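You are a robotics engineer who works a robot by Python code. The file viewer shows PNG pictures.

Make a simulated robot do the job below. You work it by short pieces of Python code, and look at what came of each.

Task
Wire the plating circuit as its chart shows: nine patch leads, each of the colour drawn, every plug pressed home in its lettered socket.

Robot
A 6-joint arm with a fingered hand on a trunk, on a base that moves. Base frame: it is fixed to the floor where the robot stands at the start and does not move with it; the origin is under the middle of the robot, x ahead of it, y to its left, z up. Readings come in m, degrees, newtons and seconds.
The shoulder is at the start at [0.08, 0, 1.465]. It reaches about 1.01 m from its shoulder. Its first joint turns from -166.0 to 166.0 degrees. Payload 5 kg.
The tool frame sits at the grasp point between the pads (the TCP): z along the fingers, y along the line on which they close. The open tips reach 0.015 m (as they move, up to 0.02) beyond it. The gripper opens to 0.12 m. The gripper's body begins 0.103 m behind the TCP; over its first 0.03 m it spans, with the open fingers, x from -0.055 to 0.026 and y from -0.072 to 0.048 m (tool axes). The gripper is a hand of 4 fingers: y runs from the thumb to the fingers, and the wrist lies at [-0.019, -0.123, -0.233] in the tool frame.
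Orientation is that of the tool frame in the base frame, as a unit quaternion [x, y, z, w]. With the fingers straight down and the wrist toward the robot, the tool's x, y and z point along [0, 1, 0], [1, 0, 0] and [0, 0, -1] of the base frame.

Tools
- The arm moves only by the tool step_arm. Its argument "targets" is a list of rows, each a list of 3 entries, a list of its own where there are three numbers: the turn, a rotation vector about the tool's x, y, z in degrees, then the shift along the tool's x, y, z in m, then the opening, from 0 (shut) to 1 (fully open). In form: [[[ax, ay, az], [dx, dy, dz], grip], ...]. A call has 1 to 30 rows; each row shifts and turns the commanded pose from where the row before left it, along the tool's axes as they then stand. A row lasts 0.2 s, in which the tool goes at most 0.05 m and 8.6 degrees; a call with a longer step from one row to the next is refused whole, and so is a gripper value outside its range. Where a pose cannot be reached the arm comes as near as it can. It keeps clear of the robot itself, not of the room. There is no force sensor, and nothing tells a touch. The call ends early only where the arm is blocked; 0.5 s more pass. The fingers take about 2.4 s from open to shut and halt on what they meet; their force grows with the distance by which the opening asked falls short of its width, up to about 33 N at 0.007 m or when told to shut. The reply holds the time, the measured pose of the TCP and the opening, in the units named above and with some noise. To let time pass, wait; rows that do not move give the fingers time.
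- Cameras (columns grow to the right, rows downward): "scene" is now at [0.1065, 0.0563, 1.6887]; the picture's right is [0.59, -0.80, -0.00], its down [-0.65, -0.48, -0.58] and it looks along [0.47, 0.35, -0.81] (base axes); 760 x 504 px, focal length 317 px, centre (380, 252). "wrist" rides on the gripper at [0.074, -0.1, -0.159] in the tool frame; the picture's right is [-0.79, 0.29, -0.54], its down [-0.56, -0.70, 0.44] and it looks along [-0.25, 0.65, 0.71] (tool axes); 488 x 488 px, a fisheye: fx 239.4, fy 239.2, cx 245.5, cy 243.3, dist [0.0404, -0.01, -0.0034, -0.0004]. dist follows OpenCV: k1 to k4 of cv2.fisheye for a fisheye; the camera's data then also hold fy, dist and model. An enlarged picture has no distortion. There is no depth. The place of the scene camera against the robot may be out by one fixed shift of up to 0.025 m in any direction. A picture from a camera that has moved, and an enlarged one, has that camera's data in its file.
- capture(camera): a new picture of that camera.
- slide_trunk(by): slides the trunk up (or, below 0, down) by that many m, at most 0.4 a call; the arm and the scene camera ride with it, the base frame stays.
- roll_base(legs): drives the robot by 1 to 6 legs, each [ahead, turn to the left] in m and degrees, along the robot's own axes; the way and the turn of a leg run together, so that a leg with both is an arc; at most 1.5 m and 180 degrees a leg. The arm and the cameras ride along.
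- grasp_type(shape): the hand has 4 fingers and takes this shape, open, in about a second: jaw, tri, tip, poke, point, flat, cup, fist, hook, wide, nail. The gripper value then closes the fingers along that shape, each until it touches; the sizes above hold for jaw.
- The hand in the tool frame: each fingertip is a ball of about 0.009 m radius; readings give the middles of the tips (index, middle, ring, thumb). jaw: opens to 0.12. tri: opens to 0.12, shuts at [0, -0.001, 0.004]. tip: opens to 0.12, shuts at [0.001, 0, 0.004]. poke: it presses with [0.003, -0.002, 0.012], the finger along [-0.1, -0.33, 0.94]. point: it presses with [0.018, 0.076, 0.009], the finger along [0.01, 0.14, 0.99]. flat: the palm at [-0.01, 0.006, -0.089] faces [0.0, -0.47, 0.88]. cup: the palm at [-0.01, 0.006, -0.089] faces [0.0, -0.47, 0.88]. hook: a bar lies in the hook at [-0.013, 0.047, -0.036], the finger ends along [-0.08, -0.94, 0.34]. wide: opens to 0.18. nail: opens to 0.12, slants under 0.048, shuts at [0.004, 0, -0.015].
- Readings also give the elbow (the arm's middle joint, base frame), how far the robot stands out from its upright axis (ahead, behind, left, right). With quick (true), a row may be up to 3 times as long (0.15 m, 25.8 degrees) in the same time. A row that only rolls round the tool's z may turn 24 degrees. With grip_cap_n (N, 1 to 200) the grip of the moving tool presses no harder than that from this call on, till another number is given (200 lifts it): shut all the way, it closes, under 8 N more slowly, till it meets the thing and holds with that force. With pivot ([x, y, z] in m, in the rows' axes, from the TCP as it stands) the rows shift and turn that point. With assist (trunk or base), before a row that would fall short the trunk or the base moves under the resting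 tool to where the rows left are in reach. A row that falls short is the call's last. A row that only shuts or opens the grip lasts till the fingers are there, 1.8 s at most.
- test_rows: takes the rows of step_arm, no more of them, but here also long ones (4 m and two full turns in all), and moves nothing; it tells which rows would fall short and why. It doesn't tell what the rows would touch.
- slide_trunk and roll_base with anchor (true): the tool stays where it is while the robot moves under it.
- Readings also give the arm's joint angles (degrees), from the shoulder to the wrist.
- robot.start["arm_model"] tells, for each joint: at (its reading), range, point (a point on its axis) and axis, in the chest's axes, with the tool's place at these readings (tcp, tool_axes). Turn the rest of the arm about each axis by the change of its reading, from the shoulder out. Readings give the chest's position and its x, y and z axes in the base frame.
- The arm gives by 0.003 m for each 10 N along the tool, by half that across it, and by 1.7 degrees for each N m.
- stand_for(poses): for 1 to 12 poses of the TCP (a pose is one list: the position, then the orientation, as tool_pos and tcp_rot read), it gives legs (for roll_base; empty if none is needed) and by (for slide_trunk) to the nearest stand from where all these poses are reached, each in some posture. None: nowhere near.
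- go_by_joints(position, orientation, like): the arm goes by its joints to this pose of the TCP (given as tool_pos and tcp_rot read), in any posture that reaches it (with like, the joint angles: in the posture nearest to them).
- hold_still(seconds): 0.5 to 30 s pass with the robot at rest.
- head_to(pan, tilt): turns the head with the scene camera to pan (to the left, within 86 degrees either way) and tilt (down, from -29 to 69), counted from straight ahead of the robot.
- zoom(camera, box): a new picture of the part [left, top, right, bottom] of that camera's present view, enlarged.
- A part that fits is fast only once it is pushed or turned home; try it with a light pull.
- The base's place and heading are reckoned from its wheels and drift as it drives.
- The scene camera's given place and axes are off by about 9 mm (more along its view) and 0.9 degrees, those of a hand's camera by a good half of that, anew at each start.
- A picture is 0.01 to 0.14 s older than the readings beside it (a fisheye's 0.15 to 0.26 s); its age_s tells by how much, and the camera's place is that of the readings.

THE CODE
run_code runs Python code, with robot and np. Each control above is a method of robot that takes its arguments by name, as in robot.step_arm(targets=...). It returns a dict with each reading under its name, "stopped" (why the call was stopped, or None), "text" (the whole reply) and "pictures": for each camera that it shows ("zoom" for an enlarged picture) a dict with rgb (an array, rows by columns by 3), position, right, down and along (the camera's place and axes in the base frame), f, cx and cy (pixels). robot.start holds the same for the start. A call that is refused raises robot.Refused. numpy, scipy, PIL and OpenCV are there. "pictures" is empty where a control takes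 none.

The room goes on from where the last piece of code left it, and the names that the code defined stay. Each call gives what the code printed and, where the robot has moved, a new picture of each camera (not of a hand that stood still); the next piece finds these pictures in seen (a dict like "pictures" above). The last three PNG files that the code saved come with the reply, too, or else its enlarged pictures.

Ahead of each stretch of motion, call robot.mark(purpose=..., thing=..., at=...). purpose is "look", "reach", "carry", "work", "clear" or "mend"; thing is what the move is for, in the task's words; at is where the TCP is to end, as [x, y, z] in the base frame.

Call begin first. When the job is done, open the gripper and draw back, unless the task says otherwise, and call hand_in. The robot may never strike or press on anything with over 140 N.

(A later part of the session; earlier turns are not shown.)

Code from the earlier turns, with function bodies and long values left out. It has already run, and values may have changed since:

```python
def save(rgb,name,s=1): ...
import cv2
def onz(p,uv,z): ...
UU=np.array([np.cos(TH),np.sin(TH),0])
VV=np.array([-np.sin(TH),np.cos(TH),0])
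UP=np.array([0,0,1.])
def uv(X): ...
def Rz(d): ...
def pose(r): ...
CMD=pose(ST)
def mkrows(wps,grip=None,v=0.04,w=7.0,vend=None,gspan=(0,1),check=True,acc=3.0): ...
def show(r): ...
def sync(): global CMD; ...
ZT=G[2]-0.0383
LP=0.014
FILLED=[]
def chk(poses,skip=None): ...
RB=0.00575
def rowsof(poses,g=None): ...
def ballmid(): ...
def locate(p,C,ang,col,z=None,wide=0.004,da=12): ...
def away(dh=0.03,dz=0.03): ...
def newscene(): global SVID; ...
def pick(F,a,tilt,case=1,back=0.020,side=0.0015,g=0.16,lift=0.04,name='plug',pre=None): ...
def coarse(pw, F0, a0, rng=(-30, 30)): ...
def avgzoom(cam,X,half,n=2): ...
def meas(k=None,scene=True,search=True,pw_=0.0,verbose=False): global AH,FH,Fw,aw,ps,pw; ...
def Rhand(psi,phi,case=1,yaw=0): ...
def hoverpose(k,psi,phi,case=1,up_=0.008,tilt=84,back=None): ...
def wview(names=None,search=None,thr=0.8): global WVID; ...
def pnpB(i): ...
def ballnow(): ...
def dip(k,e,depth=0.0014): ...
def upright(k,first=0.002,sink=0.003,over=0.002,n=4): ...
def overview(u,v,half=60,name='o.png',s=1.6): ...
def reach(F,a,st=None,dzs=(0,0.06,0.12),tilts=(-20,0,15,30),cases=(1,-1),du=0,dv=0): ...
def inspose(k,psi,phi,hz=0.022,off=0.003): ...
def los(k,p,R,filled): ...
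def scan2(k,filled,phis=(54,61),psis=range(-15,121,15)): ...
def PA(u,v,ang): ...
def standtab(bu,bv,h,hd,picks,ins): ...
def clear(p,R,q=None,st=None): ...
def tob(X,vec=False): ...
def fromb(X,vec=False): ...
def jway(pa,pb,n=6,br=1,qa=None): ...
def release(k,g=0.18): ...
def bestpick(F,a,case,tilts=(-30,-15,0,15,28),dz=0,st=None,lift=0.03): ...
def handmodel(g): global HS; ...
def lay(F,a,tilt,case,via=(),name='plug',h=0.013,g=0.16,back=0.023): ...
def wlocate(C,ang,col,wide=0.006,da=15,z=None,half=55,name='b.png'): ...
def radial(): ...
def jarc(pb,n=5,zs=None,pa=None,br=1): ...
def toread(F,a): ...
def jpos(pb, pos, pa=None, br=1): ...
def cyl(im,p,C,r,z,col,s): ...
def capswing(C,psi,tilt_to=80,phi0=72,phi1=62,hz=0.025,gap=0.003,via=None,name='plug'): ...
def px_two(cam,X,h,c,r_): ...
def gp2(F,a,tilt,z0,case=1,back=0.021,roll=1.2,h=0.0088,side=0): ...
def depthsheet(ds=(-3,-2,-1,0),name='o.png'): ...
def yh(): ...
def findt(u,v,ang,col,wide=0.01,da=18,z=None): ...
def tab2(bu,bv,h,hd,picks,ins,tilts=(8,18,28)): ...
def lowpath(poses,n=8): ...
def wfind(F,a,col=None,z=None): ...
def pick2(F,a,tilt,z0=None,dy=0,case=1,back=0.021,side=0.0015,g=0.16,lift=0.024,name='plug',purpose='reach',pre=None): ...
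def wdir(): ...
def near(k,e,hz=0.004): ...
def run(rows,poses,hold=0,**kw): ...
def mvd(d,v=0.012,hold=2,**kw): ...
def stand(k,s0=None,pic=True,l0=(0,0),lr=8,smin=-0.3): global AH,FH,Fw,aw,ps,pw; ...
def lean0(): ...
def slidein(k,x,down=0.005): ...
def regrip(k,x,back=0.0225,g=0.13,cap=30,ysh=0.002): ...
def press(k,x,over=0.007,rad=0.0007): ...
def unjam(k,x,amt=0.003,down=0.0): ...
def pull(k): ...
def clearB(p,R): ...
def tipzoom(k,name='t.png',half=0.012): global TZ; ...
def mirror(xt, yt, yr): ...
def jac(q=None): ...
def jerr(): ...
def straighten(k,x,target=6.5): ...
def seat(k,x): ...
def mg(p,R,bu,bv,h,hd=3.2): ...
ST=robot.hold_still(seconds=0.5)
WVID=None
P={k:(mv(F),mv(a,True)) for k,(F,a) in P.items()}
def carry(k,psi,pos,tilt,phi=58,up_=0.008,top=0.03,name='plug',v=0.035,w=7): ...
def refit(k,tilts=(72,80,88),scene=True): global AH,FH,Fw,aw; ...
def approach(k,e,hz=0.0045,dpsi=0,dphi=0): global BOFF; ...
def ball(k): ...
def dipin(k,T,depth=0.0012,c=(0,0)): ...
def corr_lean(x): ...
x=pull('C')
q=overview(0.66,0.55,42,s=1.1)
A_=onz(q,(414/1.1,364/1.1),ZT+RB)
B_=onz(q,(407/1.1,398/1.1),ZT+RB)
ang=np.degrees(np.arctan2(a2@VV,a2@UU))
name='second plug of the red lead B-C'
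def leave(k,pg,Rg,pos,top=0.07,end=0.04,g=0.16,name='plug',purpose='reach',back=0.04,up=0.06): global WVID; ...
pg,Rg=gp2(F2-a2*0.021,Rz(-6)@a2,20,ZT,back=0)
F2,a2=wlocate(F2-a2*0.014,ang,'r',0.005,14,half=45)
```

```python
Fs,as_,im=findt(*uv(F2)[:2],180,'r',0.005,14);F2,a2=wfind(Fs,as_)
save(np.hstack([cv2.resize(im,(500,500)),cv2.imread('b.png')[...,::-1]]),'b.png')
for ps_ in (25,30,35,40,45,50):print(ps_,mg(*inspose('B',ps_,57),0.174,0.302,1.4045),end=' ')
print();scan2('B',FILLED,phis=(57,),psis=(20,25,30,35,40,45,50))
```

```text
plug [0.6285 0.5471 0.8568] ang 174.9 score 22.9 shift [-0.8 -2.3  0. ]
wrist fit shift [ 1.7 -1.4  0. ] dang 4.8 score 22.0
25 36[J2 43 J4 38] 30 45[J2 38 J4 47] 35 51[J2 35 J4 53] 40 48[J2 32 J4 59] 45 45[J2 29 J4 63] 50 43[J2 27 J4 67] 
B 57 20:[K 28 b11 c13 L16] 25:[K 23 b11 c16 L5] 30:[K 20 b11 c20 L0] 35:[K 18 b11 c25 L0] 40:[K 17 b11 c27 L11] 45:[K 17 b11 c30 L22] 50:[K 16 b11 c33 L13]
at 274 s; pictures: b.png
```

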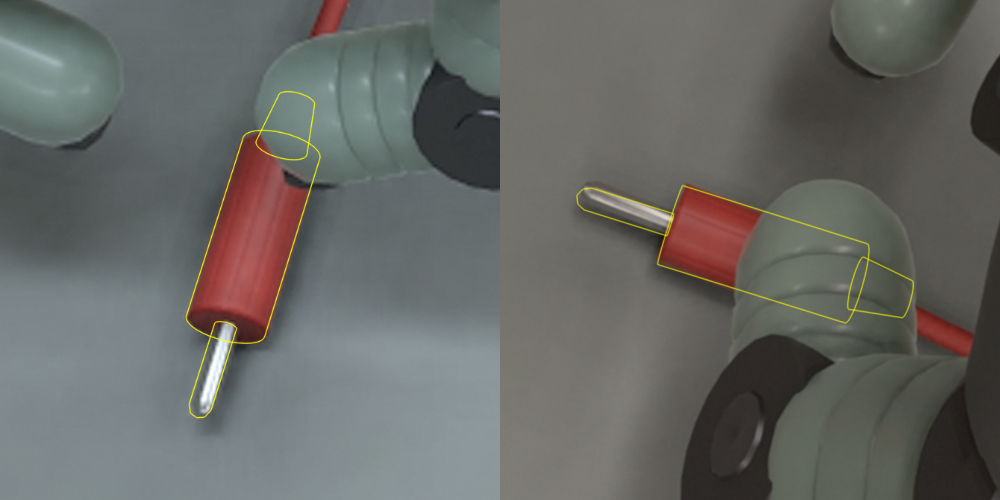

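```python
FH,AH=pick2(Fs+(F2-Fs)*0.3,as_,20,name=name)
carry('B',45,[(0.675,0.565,0.925),(0.745,0.60,0.965),(0.84,0.61,0.975)],72,phi=57,top=0.03,name=name,v=0.03);e=meas('B')
```

```text
plan: rows 5 margin 9 jump 0 min|j6| 102 clear [ 0.     0.21  -0.002] qend [  -9.   16.    0.   86.   43. -102.  -56.]
nearest obstacle zinc 70
t 275.4 stop None tcp [0.6484 0.5467 0.8443] err mm [ 0.5 -0.6  1.4] deg [ 0.02  0.12 -0.28] w 0.0202 tips [0.0042, 0.0186, -0.0142] [0.0035, -0.02, -0.0156]
tips above surface [8.4 8.7] mid-plug [-0.1  0.7  2.8]
t 276.9 stop None tcp [0.6484 0.5467 0.8442] err mm [ 0.5 -0.6  1.3] deg [ 0.02 -0.11 -0.17] w 0.0058 tips [0.0047, 0.0098, -0.0143] [0.0028, -0.0149, -0.017]
t 278.0 stop None tcp [0.6483 0.5473 0.8692] err mm [ 0.3 -0.1  2.3] deg [-0.23 -0.12 -0.09] w 0.0035 tips [0.0061, 0.0102, -0.0136] [0.0033, -0.0138, -0.0161]
tip gap 24.3
plan: rows 18 margin 9 jump 1 min|j6| 48 clear [0.027 0.032 0.025] qend [-31.  29.   0.  68. -46. -48. -16.]
(0.65 0.55 -0.011) (0.66 0.55 0.008) (0.68 0.57 0.035) (0.72 0.59 0.057) (0.76 0.60 0.073) (0.82 0.61 0.079) (0.88 0.60 0.075) (0.94 0.59 0.066) (0.95 0.58 0.038)
nearest obstacle K 35
t 282.1 stop None tcp [0.952  0.5848 0.9253] err mm [ 0.3  1.8 -2. ] deg [-0.06 -0.07 -0.18] w 0.004 tips [0.0061, 0.0102, -0.0136] [0.0043, -0.0141, -0.0163]
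S104 7 [ 0.  -0.1  0.1] [-0.01 -0.    0.  ]
W105 A0.95 B0.93 J0.96 res 0.02 [-0.  -1.8 -1.2] [-0.02 -0.03 -0.04]
in hand F [21.3 -2.4 -2.5] tilt 74.2 yaw 0.6 tip [34.8 -2.3  1.3] grip back 18.9 off [-2.1 -0.7  7.3]
ball-socket mm [1.5 3.6 7.3] axis [-0.202  0.212 -0.956] lean 17.0
at 282 s; pictures: scene, wrist, ih.png
```

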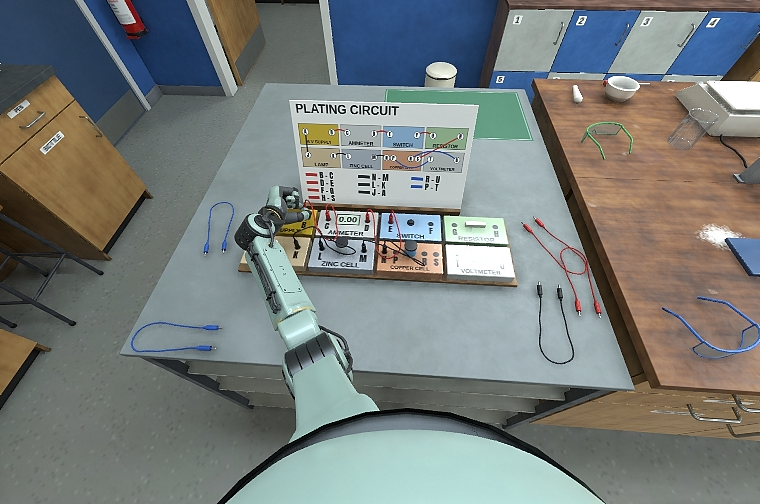

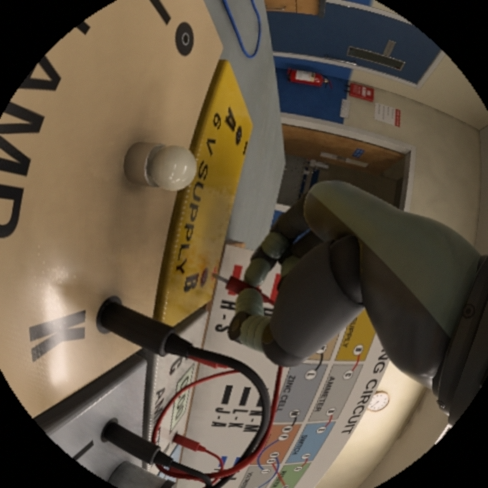

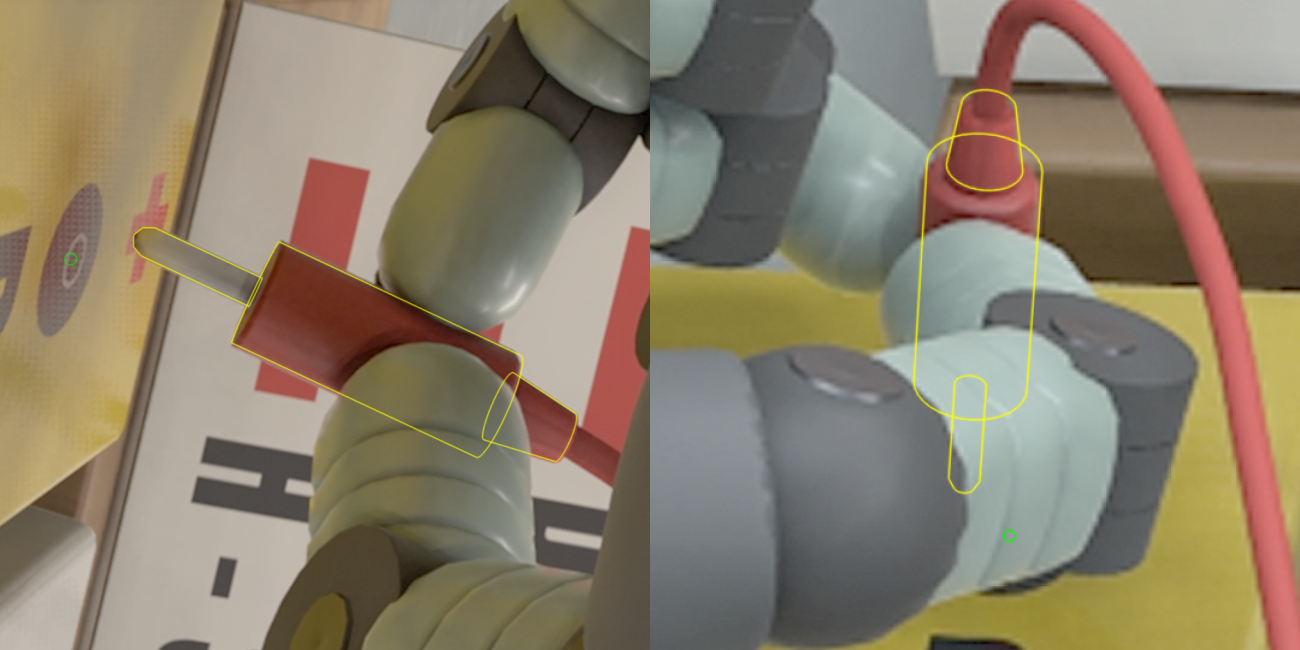

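```python
e=approach('B',e+wdir()*0.001,hz=0.005)
```

```text
nearest obstacle K 31
t 283.0 stop None tcp [0.9505 0.5819 0.9227] err mm [ 1.2  1.5 -1.7] deg [-0.06 -0.07 -0.18] w 0.0039 tips [0.0061, 0.0102, -0.0136] [0.0043, -0.0141, -0.0163]
W106 A0.94 B0.84 J0.95 res 0.01 [-0.6  0.7 -0. ] [ 0.02 -0.05 -0.04]
tipzoom: far [ 0.98 -0.22  0.  ] right [-0.22 -0.98  0.  ] elev 16.8
by readings: far 0.9 right -0.6 height 4.7
at 283 s; pictures: scene, wrist, t.png
```

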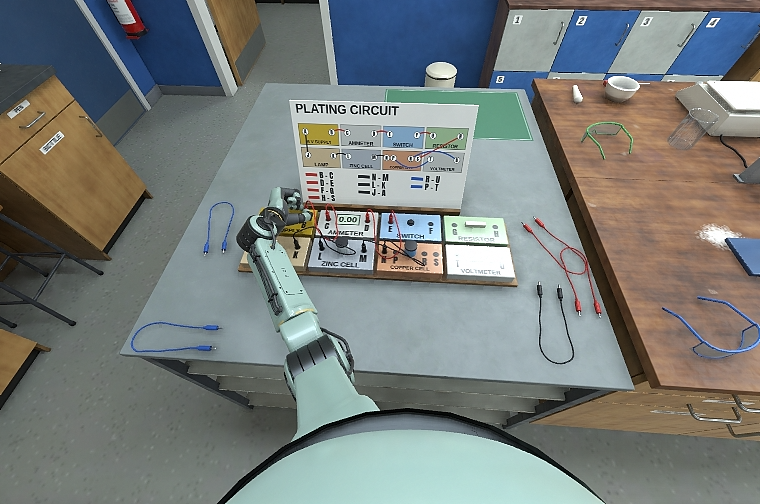

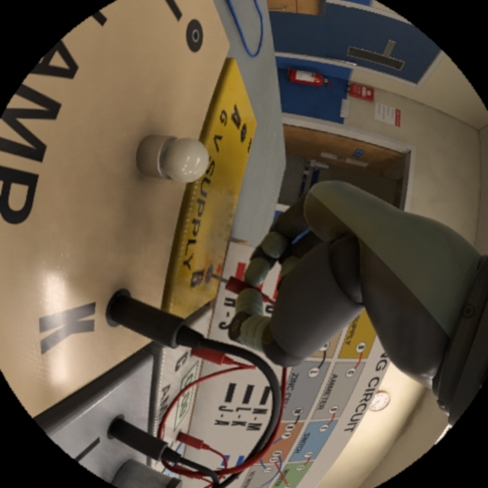

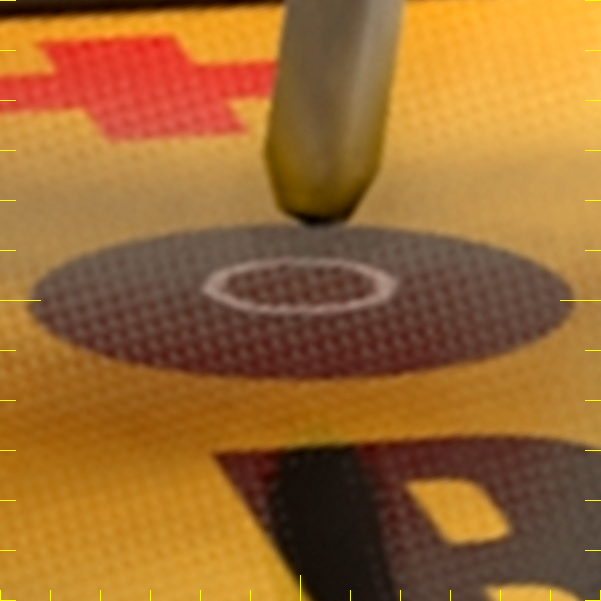

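```python
def dipin(k,T,depth=0.0012):
    p_,R_=CMD;p0=pose(ST)[0];l=-T*[1,1,0];D=T[2]+depth
    poses=[(p_+l-UP*D*0.2,R_),(p_+l-UP*D*0.55,R_),(p_+l-UP*D,R_)] if np.linalg.norm(l)>0.0012 else [(p_+l-UP*D*0.5,R_),(p_+l-UP*D,R_)]
    run(rowsof(poses),poses,hold=2);print('   asked',(uv(l-UP*D)*1000).round(1),'went',(uv(pose(ST)[0]-p0)*1000).round(1));wview();return tipzoom(k,half=0.009)
T=mirror(316,226,428);dh,e1=dipin('B',T)
```

```text
by mirror: far -2.8 right 0.5 ball height 4.7 [-2.8  0.2  4.7]
t 284.5 stop None tcp [0.9535 0.5824 0.9157] err mm [ 1.4  2.1 -2.8] deg [-0.06 -0.07 -0.18] w 0.0046 tips [0.0047, 0.0111, -0.0155] [0.0033, -0.0148, -0.0163]
   asked [ 2.8 -0.2 -5.9] went [ 3.1  0.5 -7. ]
W107 A0.95 J0.96 res 0.00 [0.6 0.2 0.4] [-0.04  0.02  0.03]
tipzoom: far [ 0.97 -0.23  0.  ] right [-0.23 -0.97  0.  ] elev 15.5
at 284 s; pictures: scene, wrist, t.png
```

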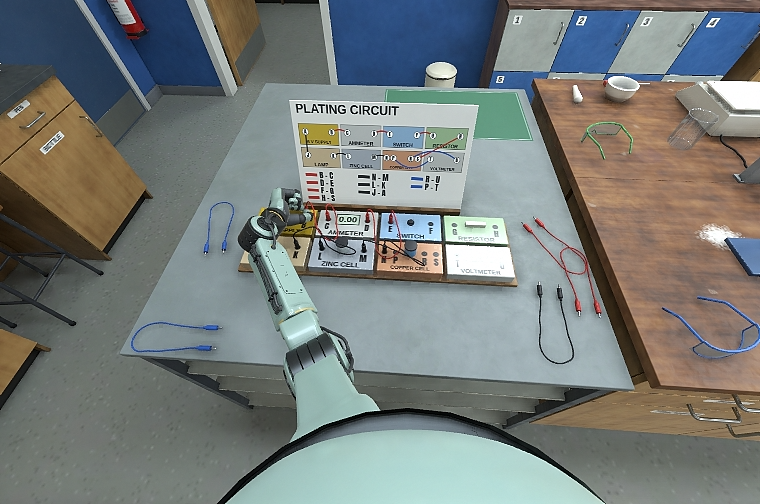

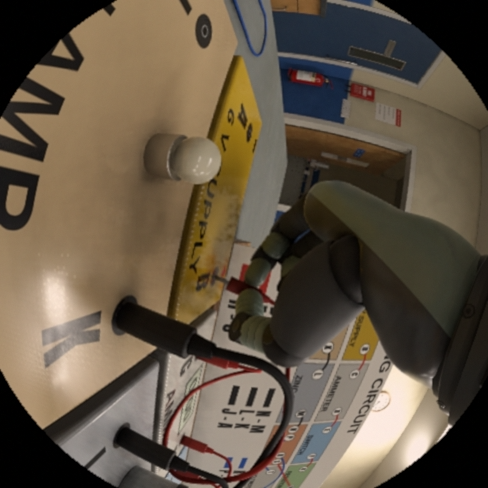

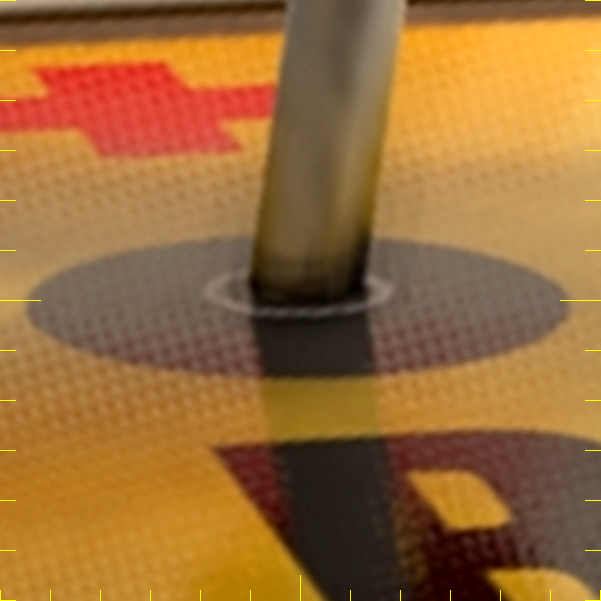

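```python
def insert(k,x=None):
    if x is None:x=stand(k,11,l0=lean0())
    if x[0]>13 or np.hypot(x[3],x[4])>1.2:print('fit doubtful');return x
    x=straighten(k,x)
    if x[0]>12.5 or np.hypot(x[1],x[2])>8:print('look first');return x
    if x[0]>9:x=slidein(k,x,0.004)
    if x[0]>10.5 or np.hypot(x[1],x[2])>6:print('look first');return x
    return seat(k,x)
x=insert('B')
```

```text
W108 A0.95 J0.96 res 0.00 [0.6 0.2 0.4] [-0.04  0.02  0.03]
in hand F [20.9 -3.7 -3.4] tilt 74.5 yaw -1.1 tip [34.3 -3.9  0.3] grip back 19.6 off [-2.  -1.4  7.2]
pin showing 11.8 mm, top leans fwd 13.4 left -11.6 deg [ 0.6 -0.1] score 54.0
shift [-8.2  6.6 -0. ] down 6.1
nearest obstacle K 21
t 286.1 stop None tcp [0.9446 0.5902 0.9141] err mm [0.6 3.3 0.2] deg [-0.11 -0.08 -0.28] w 0.0041 tips [0.0058, 0.0097, -0.0147] [0.0032, -0.0137, -0.016]
W109 A0.94 J0.96 res 0.00 [-0.  -0.8 -0.8] [ 0.08 -0.01  0.01]
in hand F [16.5 -3.5  1. ] tilt 57.1 yaw 0.5 tip [28.3 -3.4  8.6] grip back 18.9 off [-3.9 -1.6  6.1]
pin showing 9.9 mm, top leans fwd -0.2 left -0.2 deg [ 0.  -0.2] score 49.4
t 287.0 stop None tcp [0.9449 0.589  0.9113] err mm [0.9 1.8 1.4] deg [-0.06 -0.07 -0.18] w 0.0037 tips [0.0058, 0.0097, -0.0147] [0.0032, -0.0137, -0.016]
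W110 A0.95 J0.96 res 0.00 [-0.  -0.2  0. ] [ 0.06  0.08 -0.01]
in hand F [16.9 -3.5  1.2] tilt 57.8 yaw -1.2 tip [28.7 -3.8  8.7] grip back 19.3 off [-4.  -1.1  6.3]
pin showing 6.2 mm, top leans fwd 1.4 left 0.4 deg [-0.1 -0. ] score 48.8
t 290.1 stop None tcp [0.9484 0.5821 0.9128] err mm [ 0.7  0.7 -2.2] deg [-0.06 -0.07 -0.18] w 0.0062 tips [0.0052, 0.0113, -0.015] [0.0029, -0.0126, -0.0179]
   asked [ 3.6 -5.8  5.1] went [ 3.4 -6.9  1.5]
W111 A0.94 J0.95 res 0.01 [-0.1 -0.1  1.1] [ 0.07  0.   -0.03]
in hand F [23.  -1.5 -3.3] tilt 56.0 yaw -0.6 tip [34.6 -1.7  4.5] grip back 23.1 off [-0.2 -0.6  0.3]
pin showing 6.3 mm, top leans fwd -0.2 left 1.4 deg [ 0.7 -0.2] score 51.7
t 291.4 stop None tcp [0.9479 0.5841 0.9068] err mm [1.4 3.5 5.1] deg [-0.47 -0.05  0.04] w 0.0063 tips [0.0052, 0.0113, -0.015] [0.0024, -0.0119, -0.0184]
W112 A0.95 J0.95 res 0.01 [0.2 0.  1.4] [ 0.07  0.09 -0.02]
in hand F [21.8 -1.8 -3.7] tilt 55.4 yaw -1.8 tip [33.3 -2.3  4.2] grip back 22.2 off [-0.3 -0.8  0.4]
pin showing 0.5 mm, top leans fwd -0.2 left 2.3 deg [0.1 0.2] score 44.4
at 291 s; pictures: scene, wrist, ih.png
```

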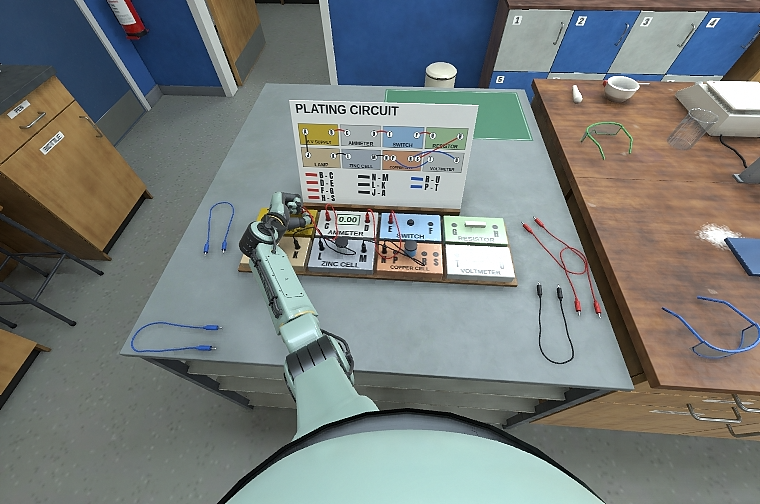

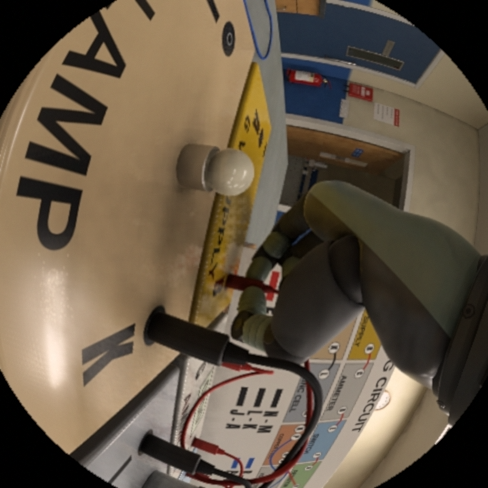

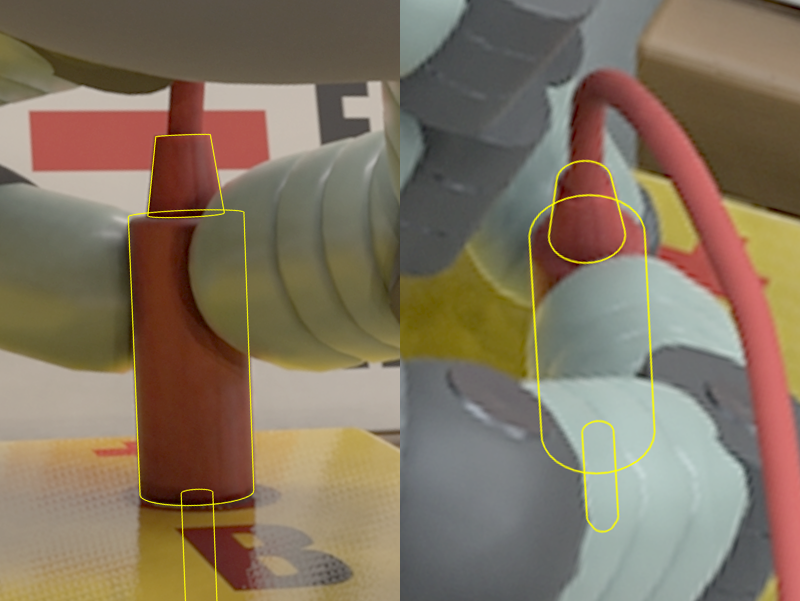

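```python
dh,e1=tipzoom('B',half=0.010)
```

```text
tipzoom: far [ 0.97 -0.23  0.  ] right [-0.23 -0.97  0.  ] elev 11.9
at 291 s; pictures: t.png
```

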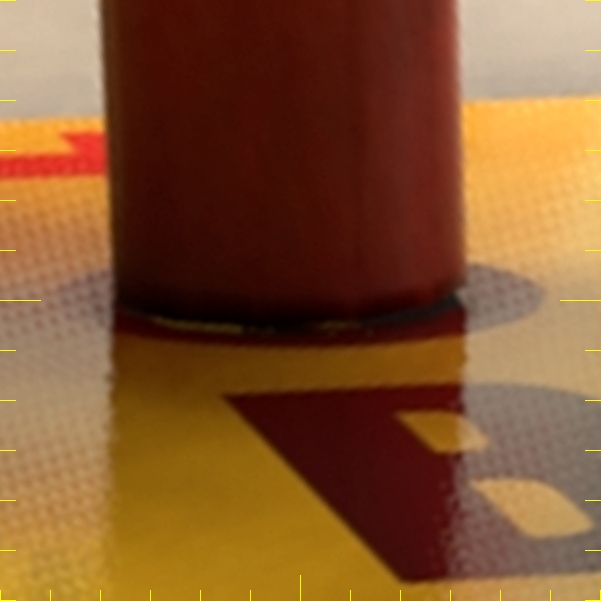

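```python
x=pull('B');newscene();q=overview(0.84,0.30,30,s=1.6)
for k in ('b2a','b2b'):P[k]=findt(*uv(P[k][0])[:2],-88,'b',0.004,6)[:2]
F,a=P['b2a']
for h in (1.36,1.40,1.44):
    print(h,[(dy,t,mg(*gp2(F-a*0.021,Rz(dy)@a,t,ZT,back=0),0.174,0.302,h)) for dy in (-20,-27) for t in (0,6,12)])
for k in 'TP':scan2(k,FILLED,psis=(0,10,20,30,45,60,75,90))
```

```text
t 293.6 stop None tcp [0.949  0.5836 0.9105] err mm [ 1.7  0.9 -1.3] deg [-0.15 -0.04 -0.13] w 0.0063 tips [0.0048, 0.0122, -0.0139] [0.0027, -0.0147, -0.0155]
hand rose 3.7
W113 A0.90 J0.90 res 0.01 [-1.6 -0.4 -0. ] [ 0.13  0.05 -0.09]
in hand F [25.8 -2.5 -1.2] tilt 58.7 yaw -1.3 tip [37.8 -2.9  6.1] grip back 25.9 off [-0.1 -0.7  0.1]
pin showing -0.4 mm, top leans fwd 2.2 left 0.1 deg [-0.8  0.1] score 42.7
B holds
S114 7 [ 0.  -0.1  0.1] [-0.01 -0.01  0.  ]
plug [0.589  0.7561 0.8568] ang -87.8 score 25.7 shift [-0.1 -0.1  0. ]
plug [0.5371 0.7542 0.8568] ang -87.8 score 26.1 shift [-0.1 -0.1  0. ]
1.36 [(-20, 0, '5[J2 43 J4 51]'), (-20, 6, '5[J2 48 J4 41]'), (-20, 12, '10[J2 57 J4 22]'), (-27, 0, '7[J2 40 J4 56]'), (-27, 6, '6[J2 45 J4 47]'), (-27, 12, '8[J2 51 J4 34]')]
1.4 [(-20, 0, '11[J2 44 J4 42]'), (-20, 6, '14[J2 51 J4 27]'), (-20, 12, '-'), (-27, 0, '12[J2 41 J4 48]'), (-27, 6, '13[J2 47 J4 37]'), (-27, 12, '-')]
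1.44 [(-20, 0, '20[J2 48 J4 28]'), (-20, 6, '-'), (-20, 12, '-'), (-27, 0, '20[J2 43 J4 37]'), (-27, 6, '-'), (-27, 12, '-')]
T 54 0:[cu 31 b12 c99 L49] 10:[cu 31 b12 c99 L67] 20:[cu 33 b12 c99 L83] 30:[cu 35 b12 c99 L95] 45:[cu 41 b12 c99 L108] 60:[cu 46 b12 c99 L113] 75:[cu 48 b12 c99 L117] 90:[cu 55 b12 c99 L120]
T 61 0:[cu 18 b11 c99 L49] 10:[cu 20 b11 c99 L67] 20:[cu 23 b11 c99 L83] 30:[cu 27 b11 c99 L95] 45:[cu 36 b11 c99 L108] 60:[cu 45 b11 c99 L113] 75:[cu 48 b11 c99 L117] 90:[cu 56 b11 c99 L120]
P 54 0:[N 7 b12 c99 L10] 10:[N 6 b12 c99 L15] 20:[N 6 b12 c99 L19] 30:[N 5 b12 c99 L22] 45:[N 3 b12 c99 L26] 60:[N -4 b12 c99 L26]
P 61 0:[N 4 b11 c99 L10] 10:[N 3 b11 c99 L15] 20:[N 3 b11 c99 L18] 30:[N 2 b11 c99 L22] 45:[N 0 b11 c99 L26]
at 294 s; pictures: scene, wrist, ih.png, o.png
```

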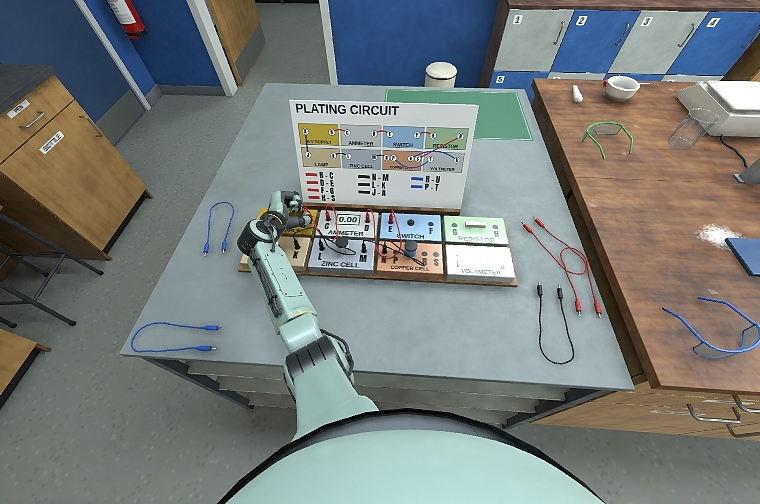

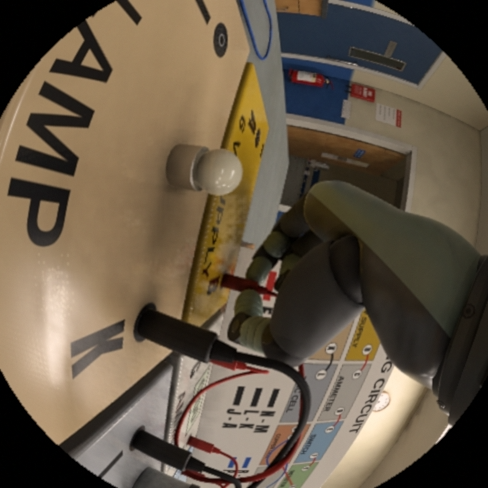

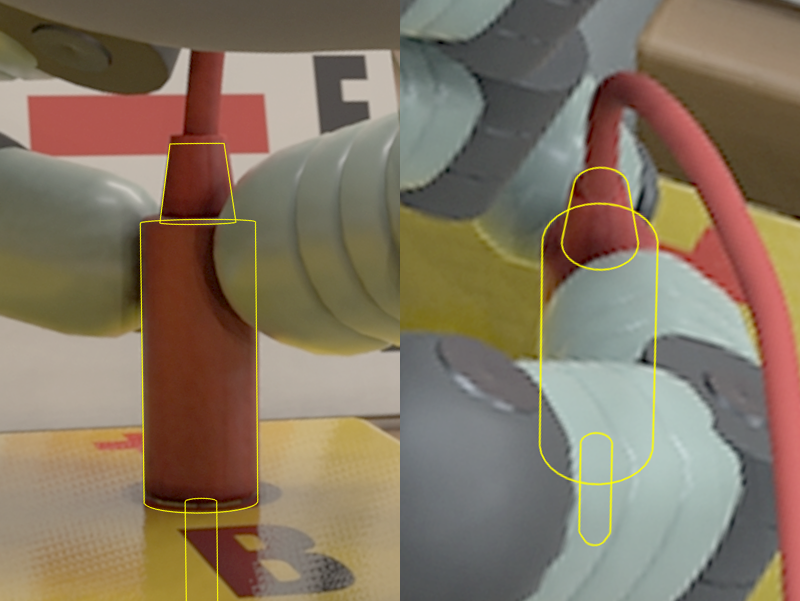

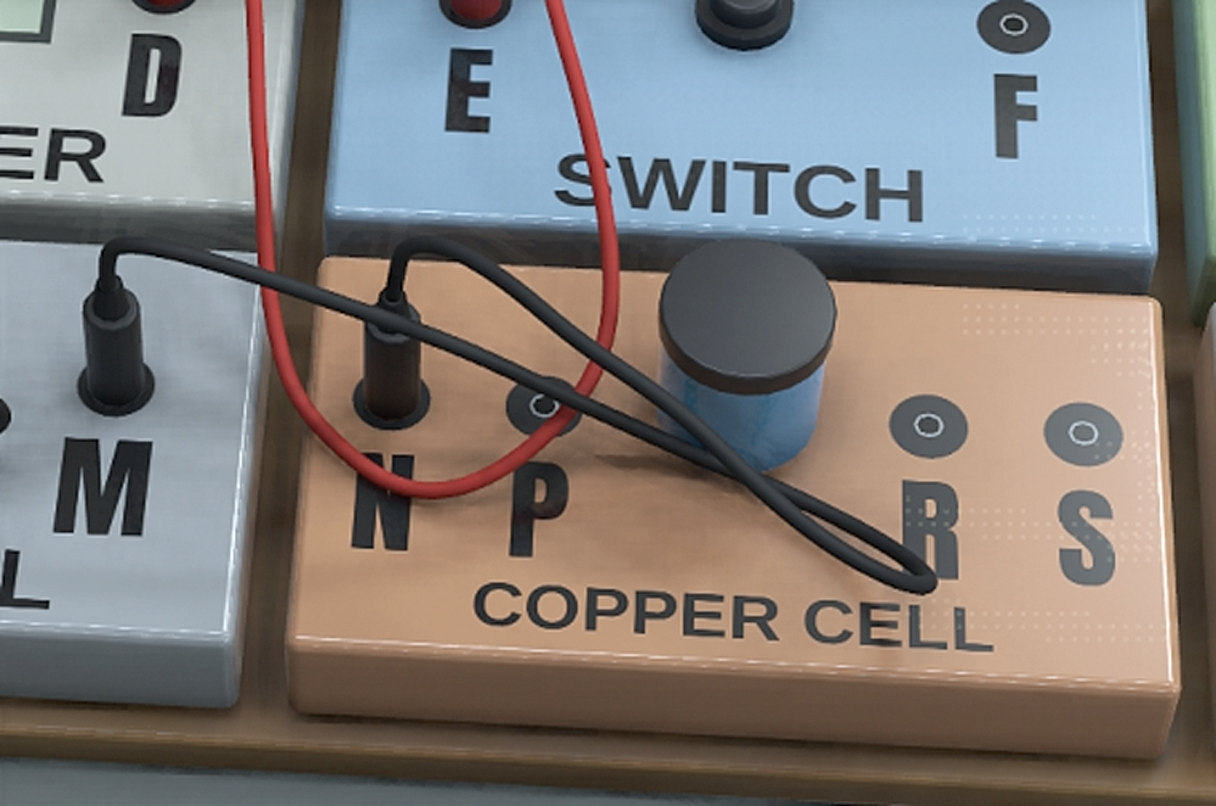

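```python
for k in ('rFa','rFb'):P[k]=findt(*uv(P[k][0])[:2],29.5,'r',0.004,6)[:2]
handmodel(0.16)
for h in (1.40,1.35,1.31):
    print(h,[(k,t,mg(*gp2(P[k][0]-P[k][1]*0.021,P[k][1],t,ZT,back=0),0.174,0.302,h)) for k in ('rFa','rFb') for t in (22,28)],'H',mg(*inspose('H',45,57),0.174,0.302,h),'S',mg(*inspose('S',8,54),0.174,0.302,h))
F2,a2=P['rFa'];pg,Rg=gp2(F2-a2*0.021,a2,26,ZT,back=0,side=0.0015);print(clearB(pg,Rg),np.round(clear(pg,Rg),3))
handmodel(0)
for k in 'HS':scan2(k,FILLED,psis=(-5,5,15,30,45,60,75,90))
```

```text
plug [ 0.9736 -0.0814  0.8568] ang 29.7 score 27.9 shift [ 0.2 -0.1  0. ]
plug [ 0.9979 -0.1223  0.8568] ang 29.3 score 29.4 shift [0.2 0.2 0. ]
1.4 [('rFa', 22, '34[J2 45 J4 36]'), ('rFa', 28, '35[J2 43 J4 37]'), ('rFb', 22, '-'), ('rFb', 28, '-')] H 38[J2 21 J4 76] S 24[J2 7 J4 98]
1.35 [('rFa', 22, '47[J2 43 J4 49]'), ('rFa', 28, '48[J2 41 J4 50]'), ('rFb', 22, '-'), ('rFb', 28, '21[J2 55 J4 23]')] H 39[J2 22 J4 83] S 25[J2 9 J4 104]
1.31 [('rFa', 22, '54[J2 43 J4 56]'), ('rFa', 28, '56[J2 41 J4 58]'), ('rFb', 22, '33[J2 53 J4 35]'), ('rFb', 28, '36[J2 51 J4 38]')] H 40[J2 23 J4 88] S 27[J2 10 J4 109]
module 27.9(10) plate 14.1(10) [ 0.001  0.11  -0.001]
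H 54 -5:[res3 23 b12 c15 L12] 5:[res3 21 b12 c23 L18] 15:[res3 19 b12 c28 L23] 30:[res3 14 b12 c31 L28] 45:[res3 7 b12 c40 L32] 60:[res3 3 b12 c52 L36] 75:[res3 3 b13 c59 L39] 90:[res3 3 b13 c67 L42]
H 61 -5:[res3 24 b4 c14 L12] 5:[res3 21 b4 c22 L18] 15:[res3 19 b4 c27 L23] 30:[res3 13 b6 c31 L28] 45:[res3 6 b11 c41 L32] 60:[res3 3 b11 c53 L36] 75:[res3 2 b12 c59 L39] 90:[res3 3 b13 c67 L42]
S 54 -5:[cu 13 b12 c99 L14] 5:[cu 14 b12 c99 L25] 15:[cu 8 b12 c99 L34] 30:[cu 2 b12 c99 L45] 45:[cu -3 b12 c99 L52] 90:[cu 4 b12 c99 L63]
S 61 -5:[cu 6 b11 c99 L14] 5:[cu 6 b11 c99 L25] 15:[cu 1 b11 c99 L34] 30:[cu -3 b11 c99 L45] 90:[cu 5 b11 c99 L63]
at 294 s; pictures: 2973_zoom.png, 2975_zoom.png, 2976_zoom.png
```

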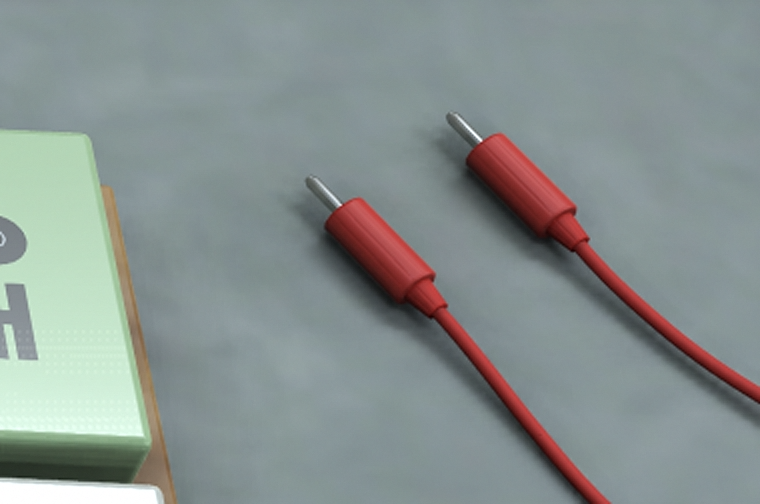

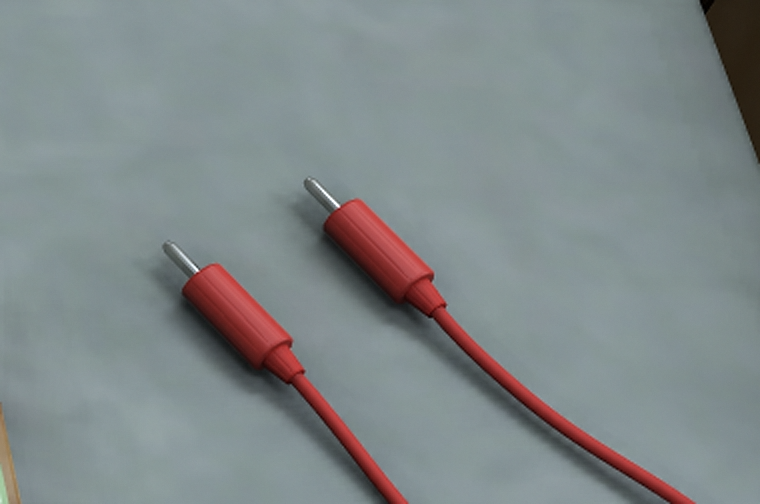

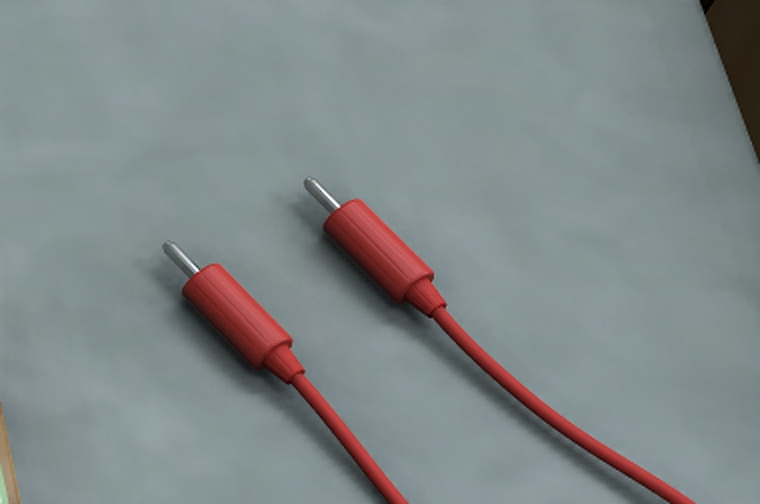

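```python
name='first plug of the red lead H-S'
leave('B',pg,Rg,[(0.88,0.50,1.01),(0.88,0.30,1.02),(0.91,0.09,1.01)],top=0.13,end=0.13,name=name)
ST=robot.slide_trunk(by=-0.09);show(ST);ST=robot.hold_still(seconds=0.5);sync();newscene();wview()
Fs,as_=F2,a2;F2,a2=wfind(Fs,as_);Fr,ar=toread(F2,a2)
```

```text
t 295.5 stop None tcp [0.9467 0.5837 0.911 ] err mm [-0.5  1.  -0.8] deg [ 0.07  0.   -0.25] w 0.022 tips [0.0041, 0.0196, -0.0134] [0.0023, -0.0212, -0.0161]
plan: rows 21 margin 34 jump 1 min|j6| 47 clear [0.017 0.03  0.016] qend [ 36.  42.   0.  62.   1. -59.  36.]
(0.94 0.59 0.023) (0.92 0.60 0.075) (0.90 0.55 0.100) (0.88 0.48 0.117) (0.88 0.39 0.123) (0.88 0.29 0.127) (0.89 0.20 0.125) (0.91 0.11 0.121) (0.93 0.02 0.110) (0.95 -0.06 0.095) (0.96 -0.09 0.090)
nearest obstacle K 24
t 300.5 stop None tcp [ 0.96   -0.0927  0.9728] err mm [ 0.1 -0.8 -0.9] deg [-0.01  0.27 -0.18] w 0.021 tips [0.0041, 0.0196, -0.0134] [0.0032, -0.0206, -0.0164]
S115 9 [ 0.2 -0.   0.1] [-0.   -0.02  0.  ]
t 302.2 stop None tcp [ 0.9592 -0.0918  0.8835] err mm [ -0.8   0.9 -89.3] deg [0. 0. 0.] w 0.021 tips [0.0041, 0.0196, -0.0134] [0.0032, -0.0206, -0.0164]
S116 9 [-0.   0.6  0. ] [0.04 0.   0.  ]
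W117 H0.96 res 0.00 [ 0.5  0.6 -0.3] [-0.07  0.03 -0.06]
wrist fit shift [0.6 0.2 0. ] dang 1.8 score 19.1
reading frame shift [0.  1.  1.1]
at 303 s; pictures: scene, wrist, b.png
```

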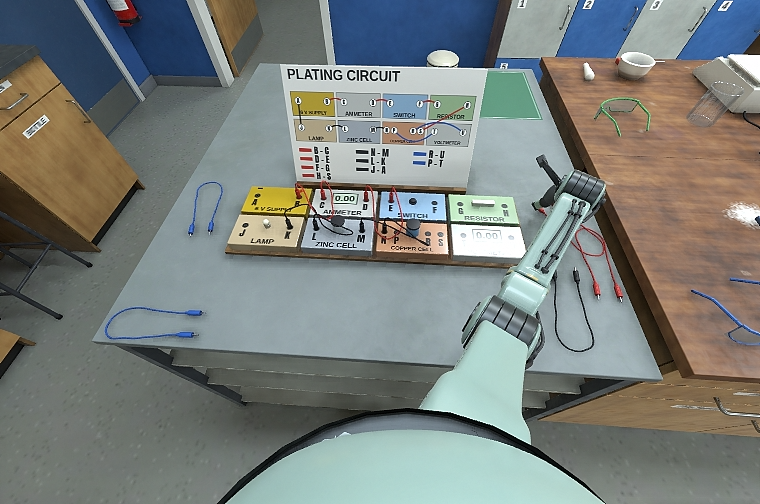

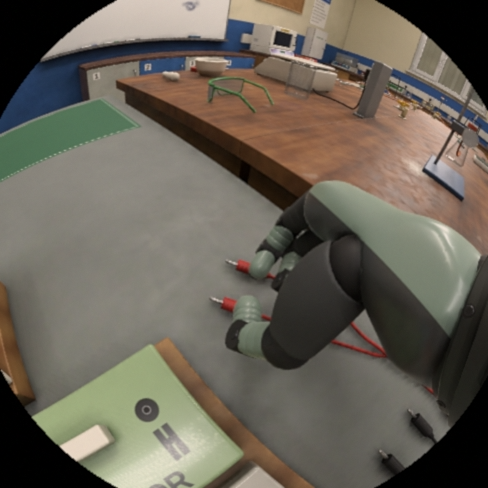

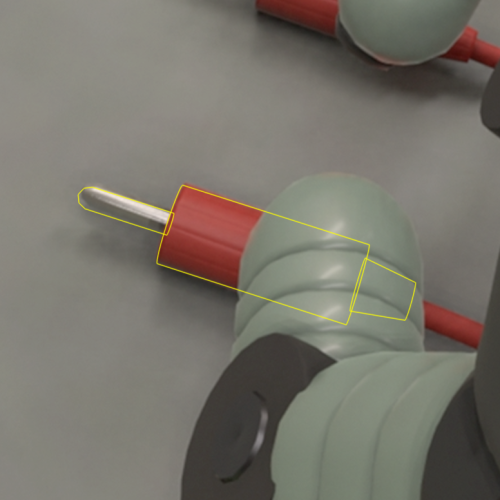

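```python
FH,AH=pick2((Fs+Fr)/2,as_,26,g=0.14,side=0.0003,name=name,lift=0.032)
carry('H',35,[(0.955,-0.07,0.925),(0.95,-0.03,0.945)],68,phi=57,top=0.02,name=name,v=0.03);e=meas('H')
```

```text
plan: rows 5 margin 55 jump 0 min|j6| 53 clear [ 0.     0.109 -0.002] qend [ 36.  41.   0.  57.   1. -53.  36.]
nearest obstacle res3 91
t 304.0 stop None tcp [ 0.9606 -0.0902  0.8457] err mm [1.  0.1 2.5] deg [ 0.03  0.14 -0.13] w 0.0155 tips [0.0047, 0.0165, -0.0143] [0.003, -0.0182, -0.0173]
tips above surface [ 9.9 11.1] mid-plug [1.3 0.3 4.8]
t 305.4 stop None tcp [ 0.9602 -0.0904  0.8431] err mm [ 0.6 -0.1 -0.1] deg [ 0.21 -0.03 -0.09] w 0.0059 tips [0.0051, 0.0111, -0.015] [0.0039, -0.0136, -0.0163]
t 306.6 stop None tcp [ 0.9588 -0.0896  0.8757] err mm [-0.8  0.7  0.5] deg [-0.06  0.   -0.04] w 0.0052 tips [0.0048, 0.0114, -0.0146] [0.0023, -0.0155, -0.0162]
tip gap 27.1
plan: rows 21 margin 41 jump 1 min|j6| 52 clear [0.032 0.031 0.031] qend [ 27.  24.   0.  91.  12. -52. -81.]
(0.96 -0.09 -0.006) (0.96 -0.08 0.004) (0.96 -0.08 0.019) (0.96 -0.07 0.030) (0.95 -0.06 0.039) (0.95 -0.04 0.044) (0.95 -0.03 0.049) (0.95 -0.02 0.051) (0.95 -0.00 0.053) (0.94 0.01 0.050) (0.94 0.01 0.032)
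nearest obstacle res3 26
t 311.3 stop None tcp [0.9454 0.0131 0.9255] err mm [ 0.7  0.4 -0.7] deg [0.26 0.35 0.2 ] w 0.0052 tips [0.0048, 0.0114, -0.0146] [0.0023, -0.0155, -0.0162]
S118 6 [0.  0.1 0. ] [ 0.   -0.01  0.  ]
W119 F0.94 G0.95 H0.88 T0.97 U0.95 res 0.06 [-0.1 -0.2  0.1] [-0.08  0.01  0.13]
in hand F [21.2 -3.4 -2.1] tilt 70.7 yaw -5.3 tip [34.3 -4.8  2.6] grip back 21.1 off [-2.2  0.6  6.4]
ball-socket mm [-0.2  0.9  6.7] axis [-0.212  0.144 -0.967] lean 14.8
at 311 s; pictures: scene, wrist, ih.png
```

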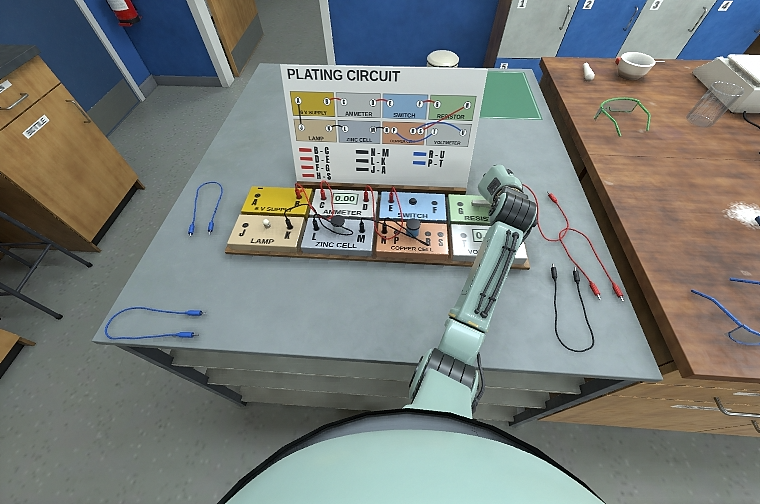

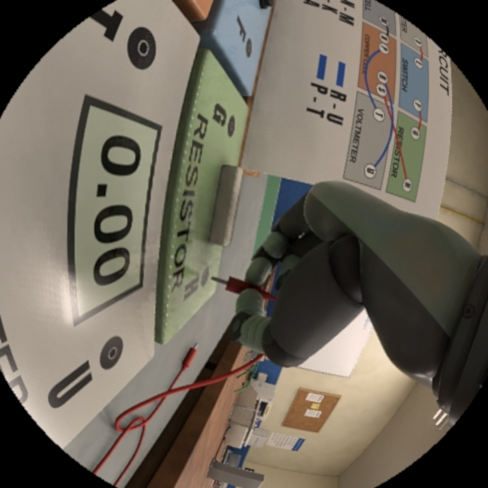

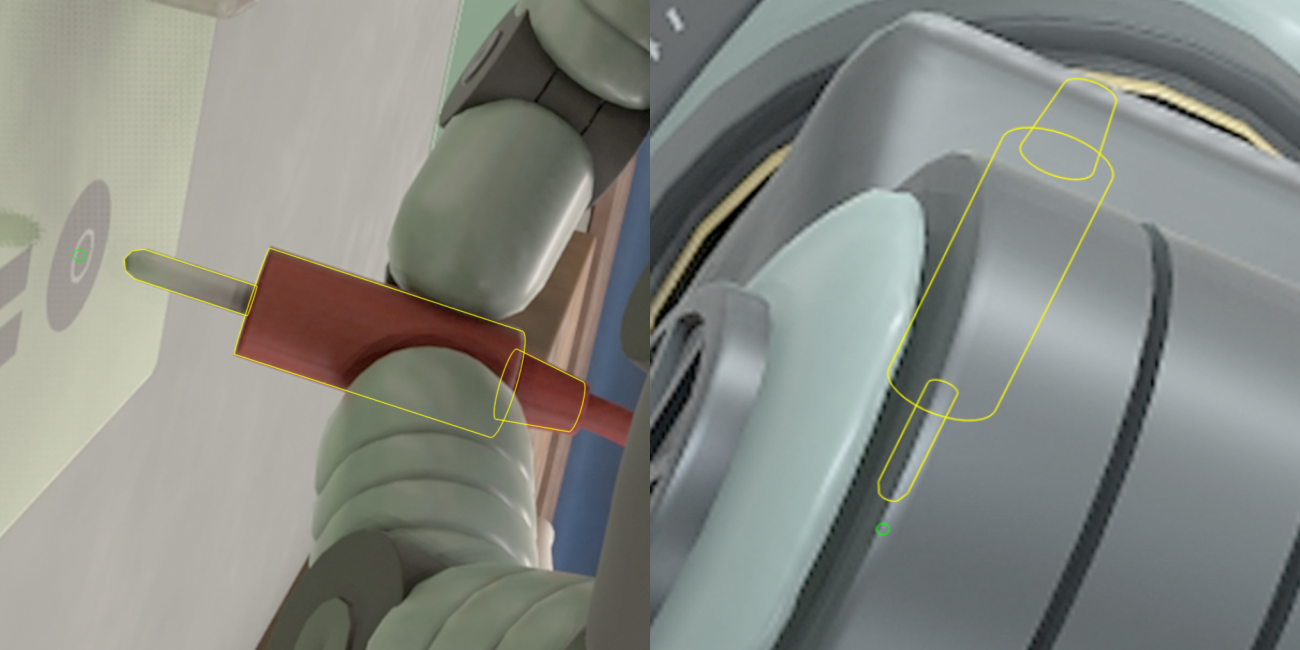

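```python
dh,e1=tipzoom('H',half=0.009)
```

```text
tipzoom: far [ 0.91 -0.41  0.  ] right [-0.41 -0.91  0.  ] elev 17.8
at 311 s; pictures: t.png
```

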